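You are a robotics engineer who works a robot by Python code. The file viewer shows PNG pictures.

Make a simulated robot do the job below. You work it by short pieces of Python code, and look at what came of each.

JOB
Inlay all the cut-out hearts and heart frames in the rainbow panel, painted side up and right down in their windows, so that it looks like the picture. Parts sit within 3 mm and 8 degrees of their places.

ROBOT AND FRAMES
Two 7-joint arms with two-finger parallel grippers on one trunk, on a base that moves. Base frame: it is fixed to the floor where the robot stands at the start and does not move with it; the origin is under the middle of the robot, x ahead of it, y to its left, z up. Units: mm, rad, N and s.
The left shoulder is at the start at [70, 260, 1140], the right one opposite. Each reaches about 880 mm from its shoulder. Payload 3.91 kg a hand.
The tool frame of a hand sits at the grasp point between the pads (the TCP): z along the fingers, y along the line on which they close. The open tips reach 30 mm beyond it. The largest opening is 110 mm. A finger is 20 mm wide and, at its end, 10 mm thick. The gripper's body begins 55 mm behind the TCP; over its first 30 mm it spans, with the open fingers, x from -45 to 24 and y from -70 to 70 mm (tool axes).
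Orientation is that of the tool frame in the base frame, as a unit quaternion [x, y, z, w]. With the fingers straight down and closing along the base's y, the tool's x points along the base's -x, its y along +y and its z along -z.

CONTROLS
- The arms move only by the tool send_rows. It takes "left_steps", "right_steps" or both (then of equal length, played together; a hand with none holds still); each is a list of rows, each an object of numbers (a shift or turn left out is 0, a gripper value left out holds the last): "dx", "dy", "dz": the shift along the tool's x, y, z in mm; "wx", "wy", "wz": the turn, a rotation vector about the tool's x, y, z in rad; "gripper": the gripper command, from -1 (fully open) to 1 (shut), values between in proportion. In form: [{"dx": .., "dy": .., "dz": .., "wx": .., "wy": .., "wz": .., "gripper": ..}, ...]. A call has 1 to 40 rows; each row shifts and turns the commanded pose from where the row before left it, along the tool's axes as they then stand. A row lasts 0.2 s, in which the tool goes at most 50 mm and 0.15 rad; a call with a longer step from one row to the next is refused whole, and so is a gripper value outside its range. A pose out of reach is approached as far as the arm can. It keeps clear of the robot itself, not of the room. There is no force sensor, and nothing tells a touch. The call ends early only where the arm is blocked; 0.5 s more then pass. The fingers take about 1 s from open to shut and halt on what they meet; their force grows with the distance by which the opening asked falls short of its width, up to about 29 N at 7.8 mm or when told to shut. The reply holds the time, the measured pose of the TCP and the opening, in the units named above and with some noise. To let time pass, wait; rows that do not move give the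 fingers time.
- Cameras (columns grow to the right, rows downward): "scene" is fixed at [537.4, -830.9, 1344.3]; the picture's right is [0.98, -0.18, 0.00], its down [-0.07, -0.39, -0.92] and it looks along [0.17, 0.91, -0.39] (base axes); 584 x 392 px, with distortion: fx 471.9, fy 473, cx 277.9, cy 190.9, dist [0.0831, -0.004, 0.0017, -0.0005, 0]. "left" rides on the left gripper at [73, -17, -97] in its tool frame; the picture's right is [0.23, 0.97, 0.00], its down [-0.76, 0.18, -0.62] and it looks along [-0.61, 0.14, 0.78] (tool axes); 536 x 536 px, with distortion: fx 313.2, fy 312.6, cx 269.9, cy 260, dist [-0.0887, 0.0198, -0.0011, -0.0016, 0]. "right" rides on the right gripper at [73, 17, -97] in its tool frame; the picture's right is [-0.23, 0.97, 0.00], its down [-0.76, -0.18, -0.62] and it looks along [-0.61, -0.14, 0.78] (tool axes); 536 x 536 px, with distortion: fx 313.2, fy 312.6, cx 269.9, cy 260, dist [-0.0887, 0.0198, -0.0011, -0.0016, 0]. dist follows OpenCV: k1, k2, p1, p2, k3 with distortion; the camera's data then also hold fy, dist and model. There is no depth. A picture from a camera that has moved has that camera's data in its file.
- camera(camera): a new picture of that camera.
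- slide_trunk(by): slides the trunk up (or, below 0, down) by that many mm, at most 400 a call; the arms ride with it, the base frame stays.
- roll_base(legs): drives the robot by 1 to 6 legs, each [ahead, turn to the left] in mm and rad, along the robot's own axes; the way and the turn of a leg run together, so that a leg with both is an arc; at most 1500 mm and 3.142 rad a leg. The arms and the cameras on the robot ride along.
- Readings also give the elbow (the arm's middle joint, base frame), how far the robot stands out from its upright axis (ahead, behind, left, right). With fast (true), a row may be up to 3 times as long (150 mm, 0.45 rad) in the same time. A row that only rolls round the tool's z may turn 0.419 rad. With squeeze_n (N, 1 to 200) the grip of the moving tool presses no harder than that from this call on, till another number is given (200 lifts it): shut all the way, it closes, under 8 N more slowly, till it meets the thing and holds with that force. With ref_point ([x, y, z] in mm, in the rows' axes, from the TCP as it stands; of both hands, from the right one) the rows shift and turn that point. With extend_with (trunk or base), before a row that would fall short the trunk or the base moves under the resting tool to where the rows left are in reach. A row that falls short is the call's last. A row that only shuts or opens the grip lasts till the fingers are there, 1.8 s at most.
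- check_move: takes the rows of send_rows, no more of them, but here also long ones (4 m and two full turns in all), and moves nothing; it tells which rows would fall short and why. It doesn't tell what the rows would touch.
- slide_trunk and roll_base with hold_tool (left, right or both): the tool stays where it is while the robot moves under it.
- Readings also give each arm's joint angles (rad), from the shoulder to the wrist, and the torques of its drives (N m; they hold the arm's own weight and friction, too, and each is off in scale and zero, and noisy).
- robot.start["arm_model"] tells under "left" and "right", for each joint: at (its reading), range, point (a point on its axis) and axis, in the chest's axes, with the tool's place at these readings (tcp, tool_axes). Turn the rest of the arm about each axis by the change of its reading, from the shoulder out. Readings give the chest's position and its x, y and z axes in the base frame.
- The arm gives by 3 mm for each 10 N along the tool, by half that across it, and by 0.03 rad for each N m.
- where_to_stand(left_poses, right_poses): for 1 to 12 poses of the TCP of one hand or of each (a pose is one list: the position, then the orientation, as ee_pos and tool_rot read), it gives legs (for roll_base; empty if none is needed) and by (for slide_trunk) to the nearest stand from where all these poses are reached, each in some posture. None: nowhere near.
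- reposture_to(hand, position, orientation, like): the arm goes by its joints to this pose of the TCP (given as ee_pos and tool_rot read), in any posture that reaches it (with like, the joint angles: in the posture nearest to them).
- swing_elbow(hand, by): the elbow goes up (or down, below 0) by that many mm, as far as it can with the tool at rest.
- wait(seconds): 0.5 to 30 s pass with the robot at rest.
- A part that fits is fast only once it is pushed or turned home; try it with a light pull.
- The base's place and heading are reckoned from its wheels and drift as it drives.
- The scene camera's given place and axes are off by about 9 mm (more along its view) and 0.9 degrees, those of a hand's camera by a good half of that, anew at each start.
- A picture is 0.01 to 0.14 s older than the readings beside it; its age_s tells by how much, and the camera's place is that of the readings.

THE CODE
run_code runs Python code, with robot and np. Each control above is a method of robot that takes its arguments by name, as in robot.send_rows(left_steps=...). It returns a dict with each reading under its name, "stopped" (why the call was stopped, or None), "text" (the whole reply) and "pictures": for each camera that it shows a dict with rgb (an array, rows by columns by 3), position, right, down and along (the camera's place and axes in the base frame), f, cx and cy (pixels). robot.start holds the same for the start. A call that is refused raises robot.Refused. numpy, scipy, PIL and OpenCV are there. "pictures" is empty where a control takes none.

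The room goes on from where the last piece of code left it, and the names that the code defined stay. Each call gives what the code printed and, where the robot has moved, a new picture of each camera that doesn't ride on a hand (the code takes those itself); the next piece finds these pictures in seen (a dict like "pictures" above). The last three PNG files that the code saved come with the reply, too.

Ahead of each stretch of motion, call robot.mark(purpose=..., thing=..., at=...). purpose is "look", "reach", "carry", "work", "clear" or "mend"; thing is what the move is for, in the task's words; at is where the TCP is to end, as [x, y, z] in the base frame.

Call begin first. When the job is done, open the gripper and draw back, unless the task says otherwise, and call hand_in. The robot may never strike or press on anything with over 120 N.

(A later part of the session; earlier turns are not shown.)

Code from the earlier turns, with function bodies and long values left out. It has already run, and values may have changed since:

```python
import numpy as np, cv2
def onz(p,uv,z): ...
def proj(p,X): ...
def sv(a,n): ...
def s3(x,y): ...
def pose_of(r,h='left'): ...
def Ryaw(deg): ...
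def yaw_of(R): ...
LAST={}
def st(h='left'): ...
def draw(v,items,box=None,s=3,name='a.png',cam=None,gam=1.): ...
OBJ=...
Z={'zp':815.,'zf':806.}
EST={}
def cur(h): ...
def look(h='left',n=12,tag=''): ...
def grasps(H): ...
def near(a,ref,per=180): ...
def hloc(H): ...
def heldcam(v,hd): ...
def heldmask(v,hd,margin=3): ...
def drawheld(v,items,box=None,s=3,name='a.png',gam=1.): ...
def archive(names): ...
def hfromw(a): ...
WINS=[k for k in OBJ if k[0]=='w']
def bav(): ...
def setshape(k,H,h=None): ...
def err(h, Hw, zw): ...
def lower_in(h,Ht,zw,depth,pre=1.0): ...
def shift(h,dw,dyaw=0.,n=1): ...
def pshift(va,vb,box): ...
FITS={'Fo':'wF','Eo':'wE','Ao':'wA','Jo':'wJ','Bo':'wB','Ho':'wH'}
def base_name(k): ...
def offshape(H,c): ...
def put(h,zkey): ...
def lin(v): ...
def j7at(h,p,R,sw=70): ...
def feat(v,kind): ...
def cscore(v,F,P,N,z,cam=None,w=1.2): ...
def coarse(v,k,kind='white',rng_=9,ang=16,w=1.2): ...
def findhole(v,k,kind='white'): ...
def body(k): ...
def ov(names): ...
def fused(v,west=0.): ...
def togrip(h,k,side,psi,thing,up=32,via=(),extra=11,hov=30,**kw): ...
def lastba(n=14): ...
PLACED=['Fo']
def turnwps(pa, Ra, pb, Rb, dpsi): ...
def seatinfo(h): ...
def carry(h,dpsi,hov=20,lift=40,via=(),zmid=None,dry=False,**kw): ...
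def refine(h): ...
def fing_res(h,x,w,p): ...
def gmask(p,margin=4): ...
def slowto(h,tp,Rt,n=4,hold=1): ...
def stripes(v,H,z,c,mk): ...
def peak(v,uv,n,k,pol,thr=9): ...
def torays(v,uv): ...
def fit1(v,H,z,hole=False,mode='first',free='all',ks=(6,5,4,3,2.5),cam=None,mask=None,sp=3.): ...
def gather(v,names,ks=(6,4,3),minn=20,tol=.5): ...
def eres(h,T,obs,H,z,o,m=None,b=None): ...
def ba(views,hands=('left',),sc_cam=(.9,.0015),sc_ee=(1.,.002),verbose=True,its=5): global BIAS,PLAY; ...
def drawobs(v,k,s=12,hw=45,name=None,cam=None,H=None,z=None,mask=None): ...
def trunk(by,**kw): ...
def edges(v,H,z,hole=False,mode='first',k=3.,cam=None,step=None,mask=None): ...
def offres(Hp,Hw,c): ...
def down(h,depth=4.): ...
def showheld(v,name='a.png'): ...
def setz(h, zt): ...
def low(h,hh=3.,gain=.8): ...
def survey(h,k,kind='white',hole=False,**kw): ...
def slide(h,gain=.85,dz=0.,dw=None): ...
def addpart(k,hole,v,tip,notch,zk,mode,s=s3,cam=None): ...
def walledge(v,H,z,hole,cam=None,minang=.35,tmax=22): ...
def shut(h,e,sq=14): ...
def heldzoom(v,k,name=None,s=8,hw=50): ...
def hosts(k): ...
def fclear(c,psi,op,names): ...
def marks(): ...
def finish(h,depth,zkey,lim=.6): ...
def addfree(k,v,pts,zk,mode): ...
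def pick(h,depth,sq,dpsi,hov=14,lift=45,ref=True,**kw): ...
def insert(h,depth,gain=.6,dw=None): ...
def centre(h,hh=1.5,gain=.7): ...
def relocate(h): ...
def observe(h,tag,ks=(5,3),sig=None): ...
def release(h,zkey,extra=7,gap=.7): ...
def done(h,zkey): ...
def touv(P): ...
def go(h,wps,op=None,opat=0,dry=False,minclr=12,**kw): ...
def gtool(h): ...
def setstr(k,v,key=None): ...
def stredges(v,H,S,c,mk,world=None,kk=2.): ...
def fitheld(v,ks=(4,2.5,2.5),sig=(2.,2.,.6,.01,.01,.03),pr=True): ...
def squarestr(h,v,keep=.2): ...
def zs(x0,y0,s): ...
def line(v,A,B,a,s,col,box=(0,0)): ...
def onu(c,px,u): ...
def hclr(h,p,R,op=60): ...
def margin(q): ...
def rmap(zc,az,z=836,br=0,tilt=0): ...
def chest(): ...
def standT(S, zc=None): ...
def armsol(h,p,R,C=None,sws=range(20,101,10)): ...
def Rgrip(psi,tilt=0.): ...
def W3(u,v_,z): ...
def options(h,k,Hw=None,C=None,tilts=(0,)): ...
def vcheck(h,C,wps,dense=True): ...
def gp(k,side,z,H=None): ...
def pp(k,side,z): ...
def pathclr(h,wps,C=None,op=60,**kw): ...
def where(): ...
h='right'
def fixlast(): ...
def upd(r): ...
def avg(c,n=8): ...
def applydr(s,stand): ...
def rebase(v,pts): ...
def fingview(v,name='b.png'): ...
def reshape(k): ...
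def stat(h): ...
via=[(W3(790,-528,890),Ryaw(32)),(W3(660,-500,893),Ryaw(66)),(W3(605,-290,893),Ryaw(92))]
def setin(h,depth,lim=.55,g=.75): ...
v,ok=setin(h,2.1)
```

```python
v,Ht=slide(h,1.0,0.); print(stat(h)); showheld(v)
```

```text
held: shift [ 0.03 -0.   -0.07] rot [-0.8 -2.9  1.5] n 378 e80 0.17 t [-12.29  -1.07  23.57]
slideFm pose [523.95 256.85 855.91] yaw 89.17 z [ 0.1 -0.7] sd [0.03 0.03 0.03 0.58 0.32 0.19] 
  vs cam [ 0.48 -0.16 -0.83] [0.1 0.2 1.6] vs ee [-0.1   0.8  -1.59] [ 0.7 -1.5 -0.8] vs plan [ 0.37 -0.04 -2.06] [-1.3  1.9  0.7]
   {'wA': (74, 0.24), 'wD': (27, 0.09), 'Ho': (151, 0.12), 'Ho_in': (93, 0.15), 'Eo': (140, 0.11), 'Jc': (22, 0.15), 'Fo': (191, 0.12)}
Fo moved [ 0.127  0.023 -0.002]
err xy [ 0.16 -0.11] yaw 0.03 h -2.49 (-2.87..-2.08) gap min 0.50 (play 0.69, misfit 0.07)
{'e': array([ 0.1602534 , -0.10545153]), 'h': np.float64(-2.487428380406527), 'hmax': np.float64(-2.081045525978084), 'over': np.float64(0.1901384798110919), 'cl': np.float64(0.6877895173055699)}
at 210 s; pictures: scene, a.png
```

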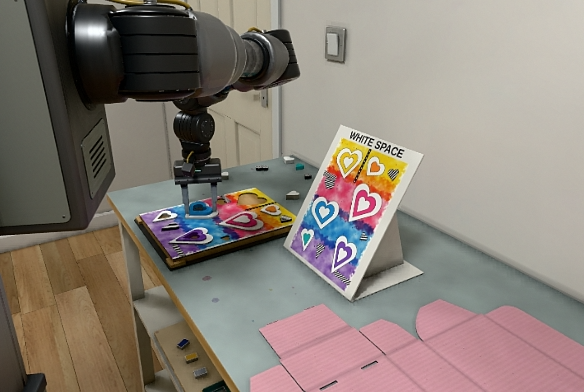

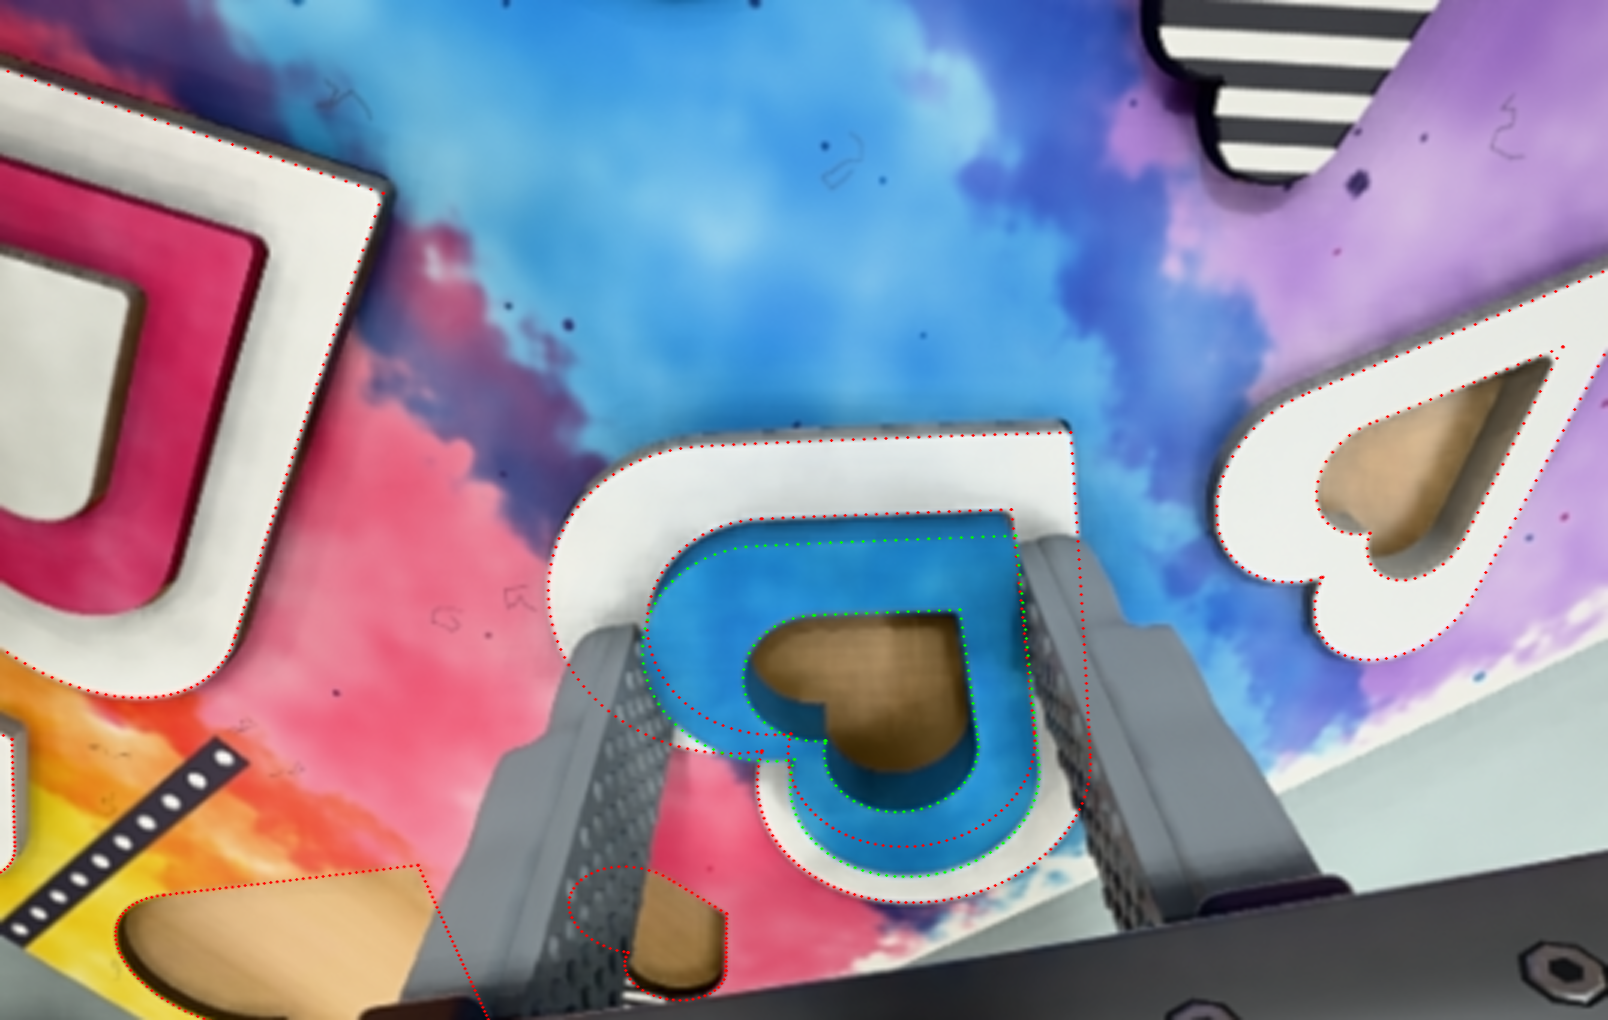

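```python
v=release(h,'zmp'); showheld(v); s=stat(h); print(s)
if s['hmax']<-7: done(h,'zmp'); print(PLACED)
CA=standT((128,262,-75),1262)
for k in('Ao','Am','Ac','Ds','Gs','Jc'): options('left',k,C=CA)
```

```text
right t 211.5 pos [525.2 257.2 854. ] yaw 89.2 z-axis [-0.003  0.    -1.   ] open 62.6 q [1.426, 0.569, -1.861, 1.513, -1.197, -0.099, 2.484] elbow [685.64, 111.73, 1208.8] chest [228.34, -268.41, 1265.9]
held: shift [ 0.3   0.3  -0.71] rot [-0.9 -0.7 -1.4] n 468 e80 0.24 t [-12.    -0.77  26.93]
relFm pose [524.39 257.6  854.  ] yaw 89.20 z [-0.7 -1.1] sd [0.03 0.02 0.02 0.56 0.31 0.18] 
  vs cam [-0.21  0.48 -0.17] [ 0.5  0.1 -0.5] vs ee [-0.81  0.4   0.  ] [-1.2 -2.1 -0.3] vs plan [ 0.44  0.75 -0.53] [-0.4  0.8  0.5]
   {'wA': (70, 0.24), 'wD': (32, 0.12), 'Ho': (148, 0.11), 'Ho_in': (94, 0.14), 'Eo': (138, 0.12), 'Jc': (23, 0.13), 'Fo': (215, 0.13)}
Fo moved [0.182 0.168 0.   ]
err xy [0.05 0.05] yaw 0.14 h -7.76 (-7.81..-7.71) gap min 0.58 (play 0.69, misfit 0.07)
top over expected 0.18
{'e': array([0.05496733, 0.04812234]), 'h': np.float64(-7.7603063064156), 'hmax': np.float64(-7.705494667730591), 'over': np.float64(0.10533648366933668), 'cl': np.float64(0.6877895173052406)}
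['Fo', 'Ho', 'Is', 'Bo', 'Bm', 'Eo', 'Em', 'Ec', 'Cs', 'Jo', 'Jm', 'Fm']
Ao side 0 w 78.1 foot 28/57 psi -30->-100 tilt 0 | r 607 j7 1.80 sw 40-50 arm 132 hand 105/59 | r 392 j7 1.19 sw 60-90 arm 246 hand 164/254 [(22.9, 'Bo')]
Ao side 0 w 78.1 foot 28/57 psi 150->80 tilt 0 | r 607 j7 -1.34 sw 40-50 arm 132 hand 107/42 | r 392 j7 -1.95 sw 60-90 arm 246 hand 137/252 [(22.9, 'Bo')]
Ao side 1 w 80.1 foot 31/58 psi 66->-5 tilt 0 | r 589 j7 -2.92 sw 40-100 arm 141 hand 72/80 | r 380 j7 2.85 sw 60-100 arm 264 hand 174/255 [(31.8, 'Bo')]
Ao side 1 w 80.1 foot 31/58 psi -114->175 tilt 0 | r 589 j7 0.22 sw 40-100 arm 141 hand 102/80 | r 380 j7 -0.29 sw 60-100 arm 264 hand 186/226 [(31.8, 'Bo')]
Am side 0 w 54.0 foot 19/40 psi 3->-99 tilt 0 | r 620 j7 2.51 sw 30-30 arm 245 hand 226/0 | r 393 j7 1.19 sw 60-100 arm 248 hand 167/250 [(29.2, 'Bo')]
Am side 0 w 54.0 foot 19/40 psi -177->81 tilt 0 | r 620 j7 -0.63 sw 30-30 arm 245 hand 223/-34 | r 393 j7 -1.95 sw 60-100 arm 248 hand 139/249 [(29.2, 'Bo')]
Am side 1 w 55.8 foot 21/40 psi 98->-4 tilt 0 | r 609 j7 -2.23 sw 30-50 arm 234 hand 195/7 | r 384 j7 2.85 sw 60-100 arm 261 hand 171/251 [(35.0, 'Bo')]
Am side 1 w 55.8 foot 21/40 psi -82->176 tilt 0 | r 609 j7 0.91 sw 30-50 arm 234 hand 217/11 | r 384 j7 -0.29 sw 60-100 arm 261 hand 183/222 [(35.0, 'Bo')]
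Ac side 0 w 31.2 foot 11/23 psi -9->-100 tilt 0 | r 361 j7 2.16 sw 90-90 arm 481 hand 389/229 | r 393 j7 1.16 sw 60-100 arm 251 hand 170/248 [(36.7, 'Bo')]
Ac side 0 w 31.2 foot 11/23 psi 171->80 tilt 0 | r 361 j7 -0.98 sw 90-90 arm 481 hand 400/196 | r 393 j7 -1.98 sw 60-100 arm 251 hand 143/247 [(36.7, 'Bo')]
Ac side 1 w 31.9 foot 12/23 psi 86->-5 tilt 0 | r 353 j7 -2.44 sw 90-90 arm 480 hand 360/230 | r 388 j7 2.82 sw 60-90 arm 258 hand 169/248 [(39.9, 'Bo')]
Ac side 1 w 31.9 foot 12/23 psi -94->175 tilt 0 | r 353 j7 0.71 sw 90-90 arm 480 hand 402/236 | r 388 j7 -0.32 sw 60-90 arm 258 hand 181/219 [(39.9, 'Bo')]
Ds side 0 w 31.0 foot 0/18 psi 141->-108 tilt 0 | r 488 j7 -1.90 sw 80-90 arm 484 hand 408/89 | r 309 j7 1.36 sw 60-80 arm 297 hand 204/330 [(6.4, 'Fo')]
Ds side 0 w 31.0 foot 0/18 psi -39->72 tilt 0 | r 488 j7 1.24 sw 80-90 arm 484 hand 415/96 | r 309 j7 -1.78 sw 60-80 arm 297 hand 206/330 [(6.4, 'Fo')]
Ds side 1 w 30.6 foot -3/14 psi -168->-56 tilt 0 | r 502 j7 -1.04 sw 20-100 arm 463 hand 403/52 | r 302 j7 2.23 sw 60-80 arm 309 hand 245/326 [(8.8, 'Fo')]
Ds side 1 w 30.6 foot -3/14 psi 12->124 tilt 0 | r 502 j7 2.11 sw 20-100 arm 463 hand 404/94 | r 302 j7 -0.92 sw 60-80 arm 309 hand 192/328 [(8.8, 'Fo')]
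Gs side 0 w 21.1 foot 10/16 psi 15->-152 tilt 0 | r 587 j7 2.16 sw 40-100 arm 333 hand 304/5 | r 405 j7 0.82 sw 50-90 arm 240 hand 110/374 [(12.3, 'Jo')]
Gs side 0 w 21.1 foot 10/16 psi -165->28 tilt 0 | r 587 j7 -0.99 sw 40-100 arm 333 hand 300/-24 | r 405 j7 -2.33 sw 50-90 arm 240 hand 110/419 [(12.3, 'Jo')]
Gs side 1 w 19.9 foot 9/16 psi 118->-50 tilt 0 | r 586 j7 -2.32 sw 40-100 arm 329 hand 286/7 | r 402 j7 2.61 sw 50-90 arm 240 hand 110/397 [(3.8, 'Jo')]
Gs side 1 w 19.9 foot 9/16 psi -62->130 tilt 0 | r 586 j7 0.82 sw 40-100 arm 329 hand 300/6 | r 402 j7 -0.54 sw 50-90 arm 240 hand 104/403 [(3.8, 'Jo')]
Jc side 0 w 28.8 foot 23/31 psi -130->-136 tilt 0 | r 509 j7 0.15 sw 50-100 arm 225 hand 166/111 | r 347 j7 1.36 sw 50-80 arm 282 hand 173/446 [(36.2, 'Is')]
Jc side 0 w 28.8 foot 23/31 psi 50->44 tilt 0 | r 509 j7 -2.99 sw 50-100 arm 225 hand 143/126 | r 347 j7 -1.78 sw 50-80 arm 282 hand 169/477 [(36.2, 'Is')]
Jc side 1 w 29.7 foot 23/29 psi -8->-14 tilt 0 | r 508 j7 2.28 sw 50-100 arm 229 hand 163/125 | r 344 j7 -2.78 sw 50-80 arm 283 hand 195/470 [(38.6, 'Is')]
Jc side 1 w 29.7 foot 23/29 psi 172->166 tilt 0 | r 508 j7 -0.86 sw 50-100 arm 229 hand 167/94 | r 344 j7 0.36 sw 50-80 arm 283 hand 154/436 [(38.6, 'Is')]
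at 212 s; pictures: scene, a.png
```

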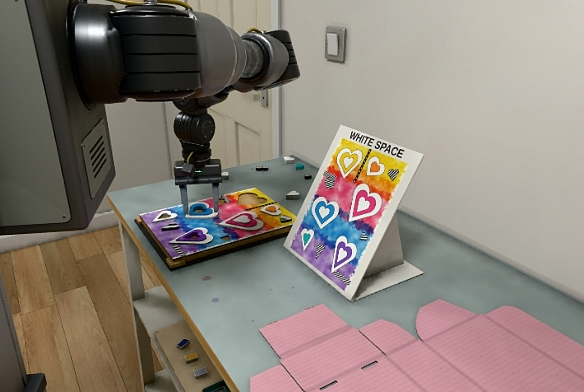

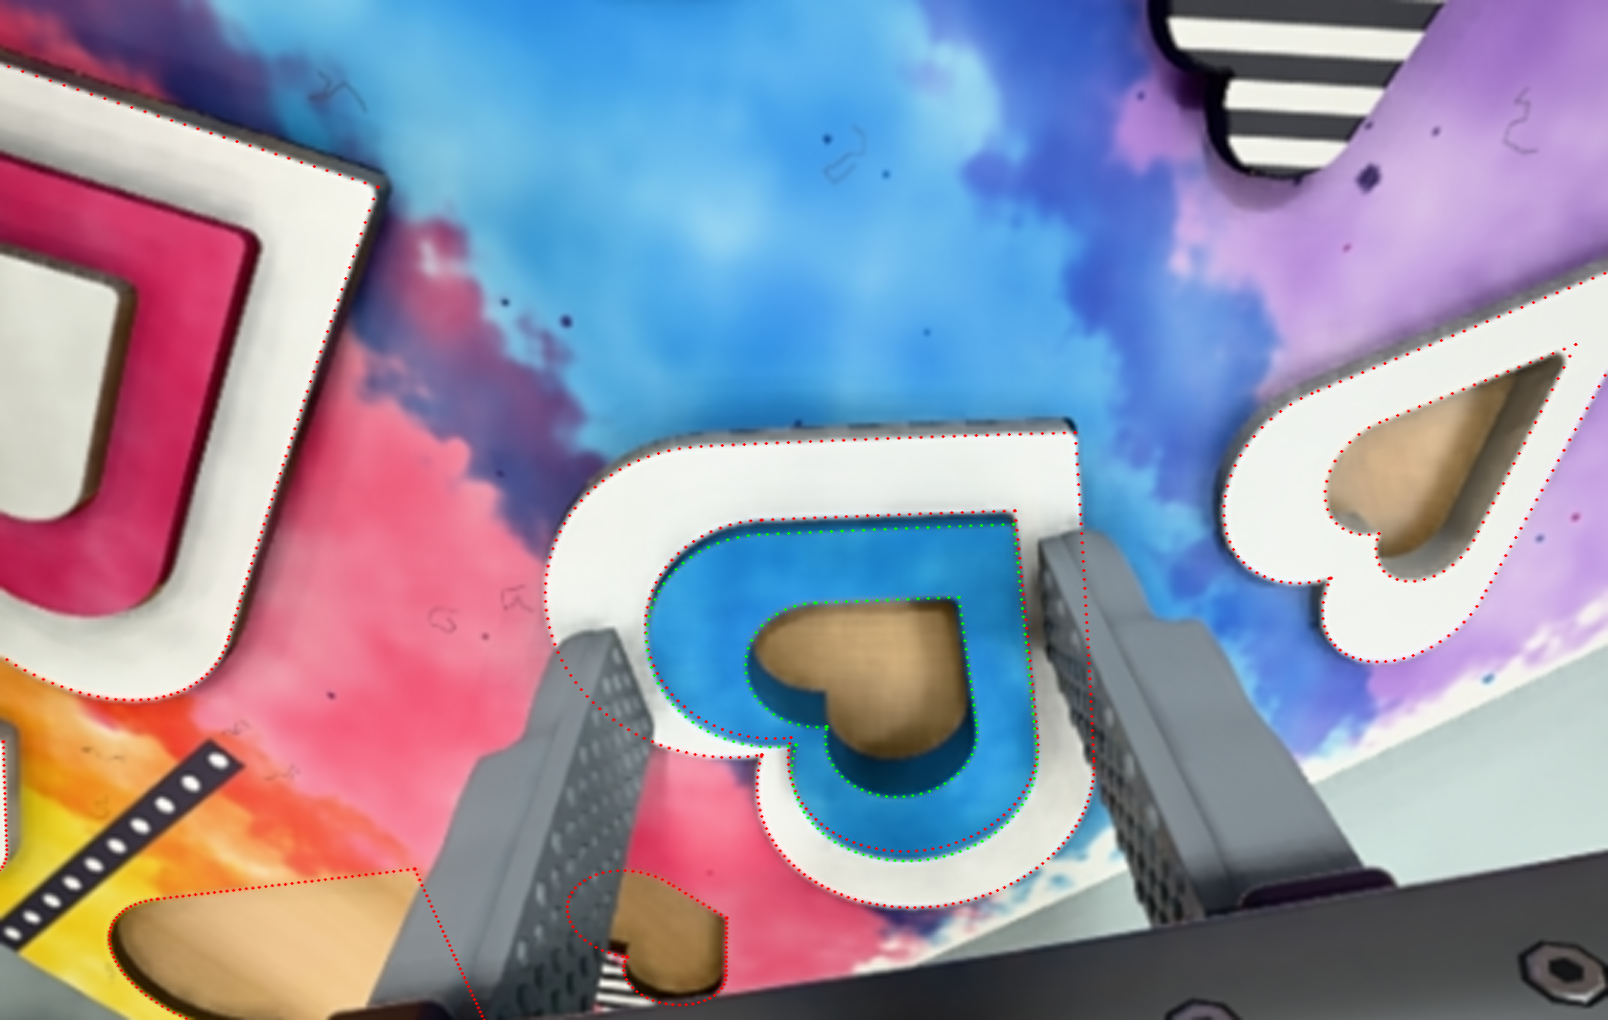

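```python
for k in('Hm','Fc'): options('left',k,C=CA,tilts=(-15,0,15))
for k in('Am','Gs'): options('left',k,C=CA,tilts=(-10,10))
print({k:OBJ[k]['H'].round(2).tolist() for k in('Hm','Fc','Gs','Am')})
```

```text
Hm side 0 w 25.7 foot 20/27 psi -111->-109 tilt -15 | r 611 NO hand 428/-57 | r 208 j7 1.54 sw 50-90 arm 364 hand 271/430 [(19.2, 'Fo')]
Hm side 0 w 25.7 foot 20/27 psi -111->-109 tilt 0 | r 606 j7 0.13 sw 30-50 arm 407 hand 390/-22 | r 211 j7 2.11 sw 50-70 arm 309 hand 266/482 [(19.2, 'Fo')]
Hm side 0 w 25.7 foot 20/27 psi -111->-109 tilt 15 | r 601 j7 -0.01 sw 40-100 arm 364 hand 318/10 | r 214 j7 2.38 sw 50-60 arm 286 hand 260/511 [(19.2, 'Fo')]
Hm side 0 w 25.7 foot 20/27 psi 69->71 tilt -15 | r 601 j7 3.13 sw 40-100 arm 364 hand 318/-2 | r 214 j7 -0.76 sw 50-60 arm 286 hand 265/502 [(19.2, 'Fo')]
Hm side 0 w 25.7 foot 20/27 psi 69->71 tilt 0 | r 606 j7 -3.01 sw 30-50 arm 407 hand 351/-22 | r 211 j7 -1.03 sw 50-70 arm 309 hand 270/482 [(19.2, 'Fo')]
Hm side 0 w 25.7 foot 20/27 psi 69->71 tilt 15 | r 611 NO hand 380/-57 | r 208 j7 -1.60 sw 50-90 arm 364 hand 275/430 [(19.2, 'Fo')]
Hm side 1 w 26.9 foot 20/25 psi 10->12 tilt -15 | r 598 j7 2.13 sw 40-100 arm 434 hand 385/26 | r 203 j7 1.76 sw 60-70 arm 377 hand 293/531 [(21.3, 'Is')]
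Hm side 1 w 26.9 foot 20/25 psi 10->12 tilt 0 | r 605 j7 2.24 sw 30-50 arm 410 hand 391/-21 | r 208 j7 -2.06 sw 50-70 arm 309 hand 276/482 [(21.3, 'Is')]
Hm side 1 w 26.9 foot 20/25 psi 10->12 tilt 15 | r 613 NO hand 399/-81 | r 213 j7 -2.53 sw 50-90 arm 326 hand 255/403 [(21.3, 'Is')]
Hm side 1 w 26.9 foot 20/25 psi -170->-168 tilt -15 | r 613 NO hand 393/-82 | r 213 j7 0.62 sw 50-90 arm 326 hand 260/403 [(21.3, 'Is')]
Hm side 1 w 26.9 foot 20/25 psi -170->-168 tilt 0 | r 605 j7 -0.90 sw 30-50 arm 410 hand 386/-52 | r 208 j7 1.08 sw 50-70 arm 309 hand 284/452 [(21.3, 'Is')]
Hm side 1 w 26.9 foot 20/25 psi -170->-168 tilt 15 | r 598 j7 -1.01 sw 40-100 arm 434 hand 383/-18 | r 203 j7 -1.38 sw 60-70 arm 377 hand 293/484 [(21.3, 'Is')]
Fc side 0 w 32.6 foot 7/23 psi -83->-91 tilt -15 | r 606 j7 0.70 sw 20-30 arm 514 hand 490/-23 | r 274 j7 1.57 sw 50-100 arm 339 hand 223/368 [(25.7, 'Ho')]
Fc side 0 w 32.6 foot 7/23 psi -83->-91 tilt 0 | r 604 j7 0.54 sw 30-50 arm 464 hand 448/-16 | r 277 j7 1.97 sw 50-80 arm 307 hand 206/400 [(25.7, 'Ho')]
Fc side 0 w 32.6 foot 7/23 psi -83->-91 tilt 15 | r 601 j7 0.19 sw 30-100 arm 403 hand 370/-10 | r 280 j7 2.17 sw 50-70 arm 293 hand 190/416 [(25.7, 'Ho')]
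Fc side 0 w 32.6 foot 7/23 psi 97->89 tilt -15 | r 601 j7 -2.95 sw 30-100 arm 403 hand 370/-15 | r 280 j7 -0.97 sw 50-70 arm 293 hand 190/409 [(25.7, 'Ho')]
Fc side 0 w 32.6 foot 7/23 psi 97->89 tilt 0 | r 604 j7 -2.60 sw 30-50 arm 464 hand 411/-21 | r 277 j7 -1.17 sw 50-80 arm 307 hand 208/399 [(25.7, 'Ho')]
Fc side 0 w 32.6 foot 7/23 psi 97->89 tilt 15 | r 606 j7 -2.44 sw 20-30 arm 514 hand 442/-27 | r 274 j7 -1.57 sw 50-100 arm 339 hand 225/368 [(25.7, 'Ho')]
Fc side 1 w 36.3 foot 8/21 psi -2->-11 tilt -15 | r 594 j7 1.56 sw 70-100 arm 524 hand 451/22 | r 260 j7 0.69 sw 50-100 arm 321 hand 241/434 [(36.0, 'Ho')]
Fc side 1 w 36.3 foot 8/21 psi -2->-11 tilt 0 | r 601 j7 1.76 sw 30-60 arm 473 hand 449/-2 | r 268 j7 -2.90 sw 50-80 arm 315 hand 228/401 [(36.0, 'Ho')]
Fc side 1 w 36.3 foot 8/21 psi -2->-11 tilt 15 | r 608 NO hand 450/-70 | r 275 j7 -3.12 sw 50-80 arm 268 hand 203/338 [(36.0, 'Ho')]
Fc side 1 w 36.3 foot 8/21 psi 178->169 tilt -15 | r 608 NO hand 449/-73 | r 275 j7 0.02 sw 50-80 arm 268 hand 184/338 [(36.0, 'Ho')]
Fc side 1 w 36.3 foot 8/21 psi 178->169 tilt 0 | r 601 j7 -1.38 sw 30-60 arm 473 hand 450/-45 | r 268 j7 0.24 sw 50-80 arm 315 hand 212/375 [(36.0, 'Ho')]
Fc side 1 w 36.3 foot 8/21 psi 178->169 tilt 15 | r 594 j7 -1.58 sw 70-100 arm 524 hand 454/-13 | r 260 j7 -2.45 sw 50-100 arm 321 hand 241/405 [(36.0, 'Ho')]
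Am side 0 w 54.0 foot 19/40 psi 3->-99 tilt -10 | r 614 j7 2.19 sw 40-100 arm 263 hand 220/30 | r 392 j7 1.03 sw 60-100 arm 287 hand 182/222 [(29.2, 'Bo')]
Am side 0 w 54.0 foot 19/40 psi 3->-99 tilt 10 | r 625 NO hand 229/-35 | r 393 j7 1.37 sw 50-90 arm 217 hand 152/268 [(29.2, 'Bo')]
Am side 0 w 54.0 foot 19/40 psi -177->81 tilt -10 | r 625 NO hand 225/-54 | r 393 j7 -1.77 sw 50-90 arm 217 hand 123/258 [(29.2, 'Bo')]
Am side 0 w 54.0 foot 19/40 psi -177->81 tilt 10 | r 614 j7 -0.96 sw 40-100 arm 263 hand 220/-12 | r 392 j7 -2.11 sw 60-100 arm 287 hand 157/222 [(29.2, 'Bo')]
Am side 1 w 55.8 foot 21/40 psi 98->-4 tilt -10 | r 610 NO hand 172/11 | r 379 j7 2.94 sw 60-90 arm 285 hand 181/280 [(35.0, 'Bo')]
Am side 1 w 55.8 foot 21/40 psi 98->-4 tilt 10 | r 609 j7 -2.33 sw 30-60 arm 285 hand 214/-4 | r 390 j7 2.78 sw 60-80 arm 235 hand 162/205 [(35.0, 'Bo')]
Am side 1 w 55.8 foot 21/40 psi -82->176 tilt -10 | r 609 j7 0.81 sw 30-60 arm 285 hand 249/-4 | r 390 j7 -0.36 sw 60-80 arm 235 hand 173/203 [(35.0, 'Bo')]
Am side 1 w 55.8 foot 21/40 psi -82->176 tilt 10 | r 610 NO hand 172/15 | r 379 j7 -0.21 sw 60-90 arm 285 hand 193/243 [(35.0, 'Bo')]
Gs side 0 w 21.1 foot 10/16 psi 15->-152 tilt -10 | r 582 j7 2.29 sw 50-100 arm 343 hand 293/49 | r 407 j7 0.67 sw 50-90 arm 209 hand 102/353 [(12.3, 'Jo')]
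Gs side 0 w 21.1 foot 10/16 psi 15->-152 tilt 10 | r 592 j7 2.64 sw 20-20 arm 324 hand 308/-48 | r 403 j7 0.98 sw 50-80 arm 266 hand 112/397 [(12.3, 'Jo')]
Gs side 0 w 21.1 foot 10/16 psi -165->28 tilt -10 | r 592 j7 -0.50 sw 20-20 arm 324 hand 306/-48 | r 403 j7 -2.16 sw 50-80 arm 266 hand 112/442 [(12.3, 'Jo')]
Gs side 0 w 21.1 foot 10/16 psi -165->28 tilt 10 | r 582 j7 -0.85 sw 50-100 arm 343 hand 293/-1 | r 407 j7 -2.47 sw 50-90 arm 209 hand 97/366 [(12.3, 'Jo')]
Gs side 1 w 19.9 foot 9/16 psi 118->-50 tilt -10 | r 588 j7 -2.08 sw 30-40 arm 278 hand 258/1 | r 397 j7 2.64 sw 50-90 arm 257 hand 116/403 [(3.8, 'Jo')]
Gs side 1 w 19.9 foot 9/16 psi 118->-50 tilt 10 | r 584 j7 -2.25 sw 40-100 arm 377 hand 301/11 | r 407 j7 2.53 sw 50-80 arm 231 hand 96/391 [(3.8, 'Jo')]
Gs side 1 w 19.9 foot 9/16 psi -62->130 tilt -10 | r 584 j7 0.89 sw 40-100 arm 377 hand 323/9 | r 407 j7 -0.62 sw 50-80 arm 231 hand 90/397 [(3.8, 'Jo')]
Gs side 1 w 19.9 foot 9/16 psi -62->130 tilt 10 | r 588 j7 1.06 sw 30-40 arm 278 hand 258/1 | r 397 j7 -0.50 sw 50-90 arm 257 hand 116/409 [(3.8, 'Jo')]
{'Hm': [850.5, 586.33, 0.6, 7.1, 8.04, 6.43, 26.4, -3.35], 'Fc': [823.85, 647.86, 0.7, 11.68, 10.48, 9.57, 22.39, -3.38], 'Gs': [850.17, 494.87, 2.82, 5.52, 6.71, 5.33, 16.36, 0.99], 'Am': [884.6, 415.5, 2.41, 17.98, 15.77, 14.34, 40.7, -0.98]}
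at 212 s; pictures: none, as the robot has not moved
```

```python
def gpose(H,ztop,side,psi,tilt,depth):
    g=grasps(H)[side]; ps=near(g[1]+90,psi); R=Rgrip(ps,tilt); xo=min(5,abs(tilt)/5.); s=-np.sign(tilt)
    return np.r_[g[0],ztop-depth+(10-xo)*np.sin(np.radians(abs(tilt)))]-R@[s*xo,0,30],R,ps,g
def tilt_of(R): return np.degrees(np.arcsin(R[2,0]))
def seg(a,b):
    # a,b: (p,psi,tilt) with psi unwrapped
    n=int(abs(b[1]-a[1])//50)+1
    return [(np.array(a[0])+(np.array(b[0])-a[0])*i/n,Rgrip(a[1]+(b[1]-a[1])*i/n,a[2]+(b[2]-a[2])*i/n)) for i in range(1,n+1)]
print(tilt_of(Rgrip(30,20)))
ZP={'o':'zo','m':'zmp','c':'zcp','s':'zsp'}
def target(k):
    H=OBJ[k]['H'].copy(); w=FITS[k]; H[:3]=(OBJ[w] if (w in WINS or w[:2] in PLACED) else OBJ['w'+k[0]])['H'][:3]; return H
def route(k,side,ps,pt,tilt,depth):
    a=gpose(OBJ[k]['H'],Z[OBJ[k]['z']],side,ps,tilt,depth); b=gpose(target(k),Z[ZP[k[1]]]+3,side,pt,tilt,depth); return a,b
def vtest(C,k,side,ps,pt,tilt,depth,ps0):
    a,b=route(k,side,ps,pt,tilt,depth); up=np.array([0,0,45.]); ch,Cm=chest(); p0,R0_=pose_of(LAST,'left'); A=C[1]@Cm.T; p0=C[0]+A@(p0-ch)
    w=seg((p0,near(yaw_of(A@R0_),ps0,360),0),(a[0]+up,a[2],tilt))+[(a[0],a[1]),(a[0]+up,a[1])]; n=len(w)
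    w+=seg((a[0]+up,a[2],tilt),(b[0]+[0,0,35],b[2],tilt))+[(b[0],b[1])]
    t=vcheck('left',C,w); print(k,side,round(a[2]),round(b[2]),tilt,'clr',np.minimum(hclr('left',a[0],a[1],a[3][2]+11),hclr('left',a[0]+up,a[1],a[3][2]+11)).round(),f'pick row {n-1}/{len(w)}',t[:150])
JOBS=[('Ao',1,-114,-185,0,4.2),('Jc',0,-130,-136,0,5),('Am',0,3,-99,-11,6.5),('Gs',0,15,-152,-10,6),('Ac',1,-94,-185,0,5),('Fc',1,-182,-191,28,10),('Fc',1,-2,-11,-15,8),('Ds',0,-39,-288,0,5),('Ds',0,-219,-108,0,5),('Hm',0,-111,-109,22,8),('Hm',1,-170,-168,28,8),('Hm',1,10,12,-15,7)]
for S in((128,215,-65),(128,262,-75),(128,290,-70)):
    print(S); CA=standT(S,1265)
    for j in JOBS: vtest(CA,*j,-140)
```

```text
19.999999999999996
(128, 215, -65)
Ao 1 -114 -185 0 clr [101.  80.] pick row 2/6 every row is in reach
Jc 0 -130 -136 0 clr [165. 111.] pick row 2/5 every row is in reach
Am 0 3 -99 -11 clr [220.  30.] pick row 4/9 every row is in reach
Gs 0 15 -152 -10 clr [293.  47.] pick row 5/11 every row is in reach
Ac 1 -94 -185 0 clr [402. 236.] pick row 2/6 every row is in reach
Fc 1 -182 -191 28 clr [456.  13.] pick row 2/5 left hand would fall short: row 4, 5 (row 4: joint 3, 4 at its end (1 is at the shoulder); short by 86.0 mm and 0.035 rad; another posture of the arm 
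Fc 1 -2 -11 -15 clr [449.  20.] pick row 4/7 left hand would fall short: row 6, 7 (row 6: joint 7 at its end (1 is at the shoulder); short by 131.0 mm and 0.052 rad; another posture of the arm re
Ds 0 -39 -288 0 clr [414.  96.] pick row 3/10 every row is in reach
Ds 0 -219 -108 0 clr [407.  89.] pick row 3/8 every row is in reach
Hm 0 -111 -109 22 clr [288.  16.] pick row 2/5 every row is in reach
Hm 1 -170 -168 28 clr [381.  10.] pick row 2/5 left hand would fall short: row 4, 5 (row 4: joint 3, 4, 5 at its end (1 is at the shoulder); short by 178.0 mm and 0.0 rad; the last pose is in reach
Hm 1 10 12 -15 clr [385.  23.] pick row 4/7 left hand would fall short: row 6, 7 (row 6: joint 7 at its end (1 is at the shoulder); short by 292.0 mm and 0.017 rad; another posture of the arm re
(128, 262, -75)
Ao 1 -114 -185 0 clr [101.  80.] pick row 2/6 every row is in reach
Jc 0 -130 -136 0 clr [165. 111.] pick row 2/5 every row is in reach
Am 0 3 -99 -11 clr [220.  30.] pick row 4/9 every row is in reach
Gs 0 15 -152 -10 clr [293.  47.] pick row 5/11 every row is in reach
Ac 1 -94 -185 0 clr [402. 236.] pick row 3/7 every row is in reach
Fc 1 -182 -191 28 clr [456.  13.] pick row 2/5 left hand would fall short: row 4, 5 (row 4: joint 3, 4 at its end (1 is at the shoulder); short by 93.0 mm and 0.035 rad; another posture of the arm 
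Fc 1 -2 -11 -15 clr [449.  20.] pick row 4/7 left hand would fall short: row 6, 7 (row 6: joint 7 at its end (1 is at the shoulder); short by 132.0 mm and 0.035 rad; another posture of the arm re
Ds 0 -39 -288 0 clr [414.  96.] pick row 4/11 every row is in reach
Ds 0 -219 -108 0 clr [407.  89.] pick row 3/8 every row is in reach
Hm 0 -111 -109 22 clr [288.  16.] pick row 2/5 every row is in reach
Hm 1 -170 -168 28 clr [381.  10.] pick row 2/5 left hand would fall short: row 4, 5 (row 4: joint 3, 4, 5 at its end (1 is at the shoulder); short by 186.0 mm and 0.0 rad; the last pose is in reach
Hm 1 10 12 -15 clr [385.  23.] pick row 5/8 left hand would fall short: row 7, 8 (row 7: joint 3, 7 at its end (1 is at the shoulder); short by 287.0 mm and 0.017 rad; another posture of the arm
(128, 290, -70)
Ao 1 -114 -185 0 clr [101.  80.] pick row 2/6 every row is in reach
Jc 0 -130 -136 0 clr [165. 111.] pick row 2/5 every row is in reach
Am 0 3 -99 -11 clr [220.  30.] pick row 4/9 every row is in reach
Gs 0 15 -152 -10 clr [293.  47.] pick row 5/11 every row is in reach
Ac 1 -94 -185 0 clr [402. 236.] pick row 2/6 every row is in reach
Fc 1 -182 -191 28 clr [456.  13.] pick row 2/5 every row is in reach
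Fc 1 -2 -11 -15 clr [449.  20.] pick row 4/7 left hand would fall short: row 6, 7 (row 6: joint 7 at its end (1 is at the shoulder); short by 156.0 mm and 0.052 rad; another posture of the arm re
Ds 0 -39 -288 0 clr [414.  96.] pick row 4/11 every row is in reach
Ds 0 -219 -108 0 clr [407.  89.] pick row 3/8 every row is in reach
Hm 0 -111 -109 22 clr [288.  16.] pick row 2/5 every row is in reach
Hm 1 -170 -168 28 clr [381.  10.] pick row 2/5 left hand would fall short: row 4 (row 4: joint 3, 4, 5 at its end (1 is at the shoulder); short by 109.0 mm and 0.017 rad; another posture of the arm
Hm 1 10 12 -15 clr [385.  23.] pick row 5/8 left hand would fall short: row 7, 8 (row 7: joint 7 at its end (1 is at the shoulder); short by 318.0 mm and 0.017 rad; another posture of the arm re
at 212 s; pictures: scene
```

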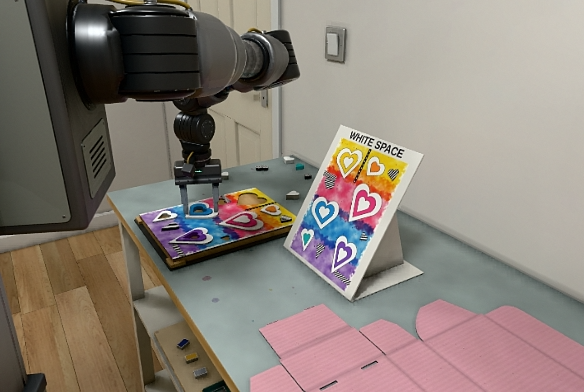

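```python
J2=[JOBS[i] for i in(0,2,4,5,9)]
for S in((120,290,-70),(130,278,-70),(125,302,-70)):
    print(S); CA=standT(S,1265)
    for j in J2: vtest(CA,*j,-140)
```

```text
(120, 290, -70)
Ao 1 -114 -185 0 clr [101.  80.] pick row 2/6 every row is in reach
Am 0 3 -99 -11 clr [220.  30.] pick row 4/9 every row is in reach
Ac 1 -94 -185 0 clr [402. 236.] pick row 2/6 every row is in reach
Fc 1 -182 -191 28 clr [456.  13.] pick row 2/5 every row is in reach
Hm 0 -111 -109 22 clr [288.  16.] pick row 2/5 every row is in reach
(130, 278, -70)
Ao 1 -114 -185 0 clr [101.  80.] pick row 2/6 every row is in reach
Am 0 3 -99 -11 clr [220.  30.] pick row 4/9 every row is in reach
Ac 1 -94 -185 0 clr [402. 236.] pick row 2/6 every row is in reach
Fc 1 -182 -191 28 clr [456.  13.] pick row 2/5 left hand would fall short: row 4 (row 4: joint 3, 4, 5 at its end (1 is at the shoulder); short by 26.0 mm and 0.017 rad; another posture of the arm 
Hm 0 -111 -109 22 clr [288.  16.] pick row 2/5 every row is in reach
(125, 302, -70)
Ao 1 -114 -185 0 clr [101.  80.] pick row 2/6 every row is in reach
Am 0 3 -99 -11 clr [220.  30.] pick row 4/9 every row is in reach
Ac 1 -94 -185 0 clr [402. 236.] pick row 2/6 every row is in reach
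Fc 1 -182 -191 28 clr [456.  13.] pick row 2/5 every row is in reach
Hm 0 -111 -109 22 clr [288.  16.] pick row 2/5 every row is in reach
at 212 s; pictures: scene
```

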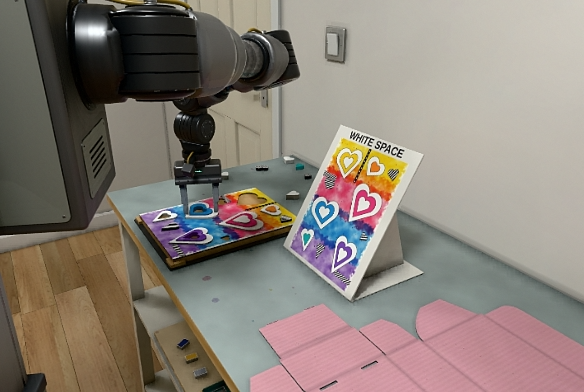

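```python
h='right'; p,R=cur(h); q=W3(565,-40,960)
robot.mark(purpose='clear',thing='blue heart frame',at=[float(x) for x in q])
go(h,[(p+[0,0,30],R),(q,Ryaw(105))],blend=16); st(h)
g=gp('Ao',1,866); robot.mark(purpose='reach',thing='white heart frame',at=[float(x) for x in g])
w=where(); SA=(124,300,-70); d=np.array(SA[:2])-w[:2]; a=np.degrees(np.arctan2(d[1],d[0])); print(w,a)
r=upd(robot.roll_base(legs=[[0,float(np.radians(a-w[2]))],[float(np.linalg.norm(d)),0],[0,float(np.radians(SA[2]-a))]])); EST.clear(); STAND=3; print(r['text'][:200]); print(where())
h='left'; v=look(h,tag='L3'); fused(v); draw(v,ov(marks()),box=(0,0,536,360));
```

```text
right t 213.0 pos [543.12 165.23 963.1 ] yaw 105.2 z-axis [-0.003 -0.    -1.   ] open 62.6 q [1.721, 0.764, -1.962, 2.079, -1.265, -0.042, 2.55] elbow [746.02, 66.53, 1300.2] chest [227.57, -267.78, 1269.5]
[ 115.33310007 -331.9525709    66.28125565] 89.21426752440851
STOPPED stopped in leg 2: the robot was blocked (the scanner: something stands in the base's way); the commanded pose is now the measured one
time: 220.3
left_ee_pos: [-203.0, 313.6, 945.1]
left_tool_rot: [-0.163, 0.987, -0.001, -0.002]
left_opening: 33.4
left_joint angles: [1.672, 0.367, -1.984, 1.52, -1.203, 0.113, 1.1]
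left_joint torques
[ 116.87059194 -199.42993767   88.59747098]
at 220 s; pictures: scene, a.png
```

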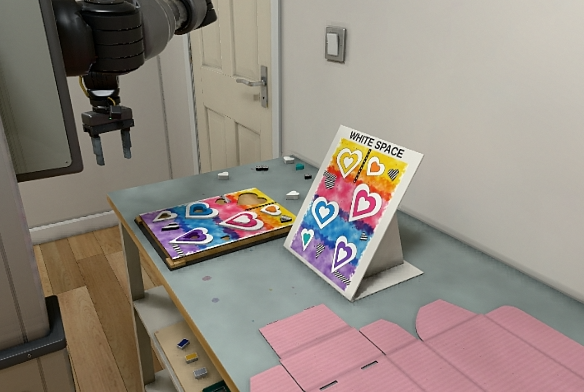

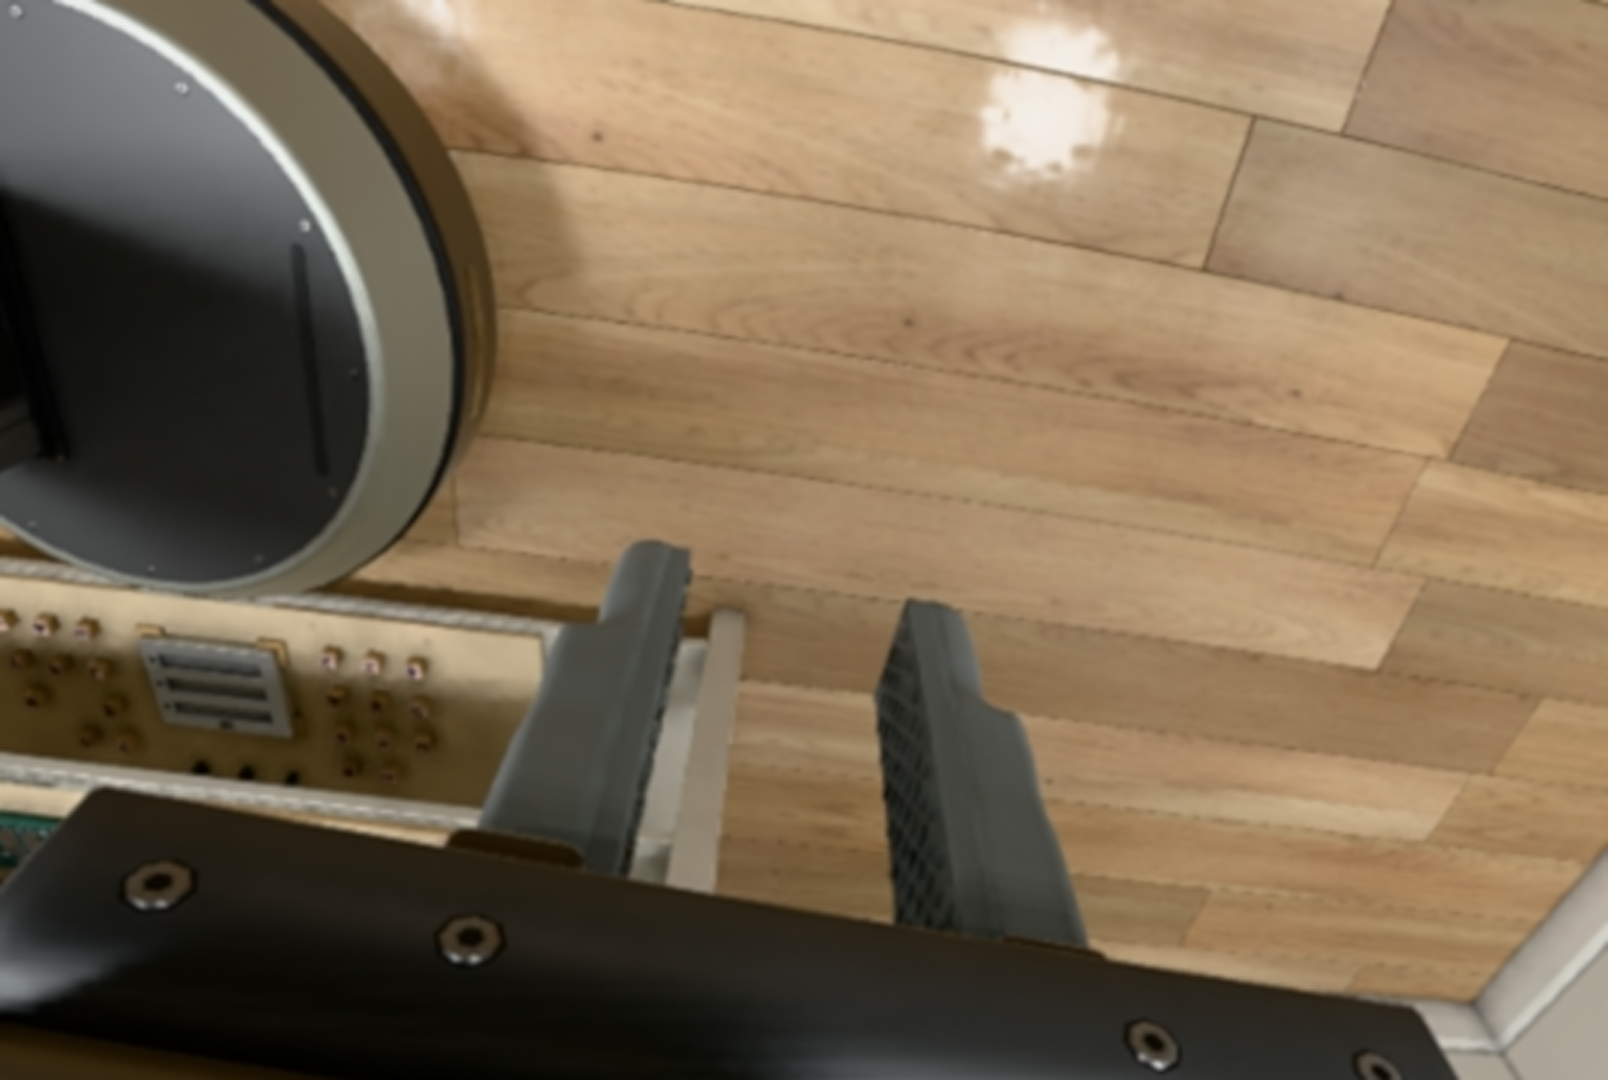

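```python
print(r['text'])
c=v['cam']; print('leg foot',touv(onz(c,[s3(713,612),s3(744,613),s3(728,606)],0)).round())
for z in(50,100,150): print(z,'shelf',touv(onz(c,[s3(20,562),s3(330,594),s3(540,620)],z)).round().tolist())
def onv(c,px,vv):
    A=touv(c['position'])[0]; d=np.array([(touv(onz(c,[q],c['position'][2]-100))[0]-A) for q in px]); return A+d*((vv-A[1])/d[:,1:2])
a=draw(v,[],box=(0,0,536,400),s=3,name=None); w=where()
for z,col in((0,(255,0,0)),(100,(0,255,0))):
    P=np.array([W3(w[0]+284*np.cos(t),w[1]+284*np.sin(t),z) for t in np.linspace(0,6.28,200)])
    for q in (proj(c,P)+.5)*3-.5:
        if abs(q).max()<3000: cv2.circle(a,(int(q[0]),int(q[1])),2,col,-1)
sv(a,'a.png')
vr=look('right',tag='R3'); fused(vr); draw(vr,ov(marks()),box=(0,0,536,400),name='b.png');
```

```text
time: 220.3
left_ee_pos: [-203.0, 313.6, 945.1]
left_tool_rot: [-0.163, 0.987, -0.001, -0.002]
left_opening: 33.4
left_joint angles: [1.672, 0.367, -1.984, 1.52, -1.203, 0.113, 1.1]
left_joint torques: [23.68, 0.28, 7.03, -0.24, -0.11, -0.03, 0.21]
left_elbow: [-320.9, 126.8, 1294.1]
right_ee_pos: [292.4, 388.1, 962.9]
right_tool_rot: [0.905, -0.425, 0.0, 0.002]
right_opening: 62.6
right_joint angles: [1.717, 0.764, -1.96, 2.077, -1.267, -0.04, 2.546]
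right_joint torques: [13.94, -0.59, 9.49, -0.89, -0.05, -0.15, -0.04]
right_elbow: [517.3, 385.1, 1298.5]
trunk travel left (down, up): [-778.0, 162.0]
robot x, y, heading: [187.4, -136.7, 1.954]
stands out: [622.0, 284.0, 449.0, 577.0]
chest position: [186.6, -136.2, 1269.6]
chest axes: [[-0.3752, 0.927, -0.0002], [-0.927, -0.3752, -0.0002], [-0.0003, 0.0001, 1.0]]
stopped in leg 2: the robot was blocked (the scanner: something stands in the base's way); the commanded pose is now the measured one
leg foot [[437. 324.   0.]
 [432. 362.   0.]
 [425. 341.   0.]]
50 shelf [[465.0, -517.0, 50.0], [454.0, -134.0, 50.0], [452.0, 119.0, 50.0]]
100 shelf [[435.0, -474.0, 100.0], [425.0, -109.0, 100.0], [423.0, 132.0, 100.0]]
150 shelf [[405.0, -430.0, 150.0], [395.0, -85.0, 150.0], [394.0, 144.0, 150.0]]
at 220 s; pictures: a.png, b.png
```

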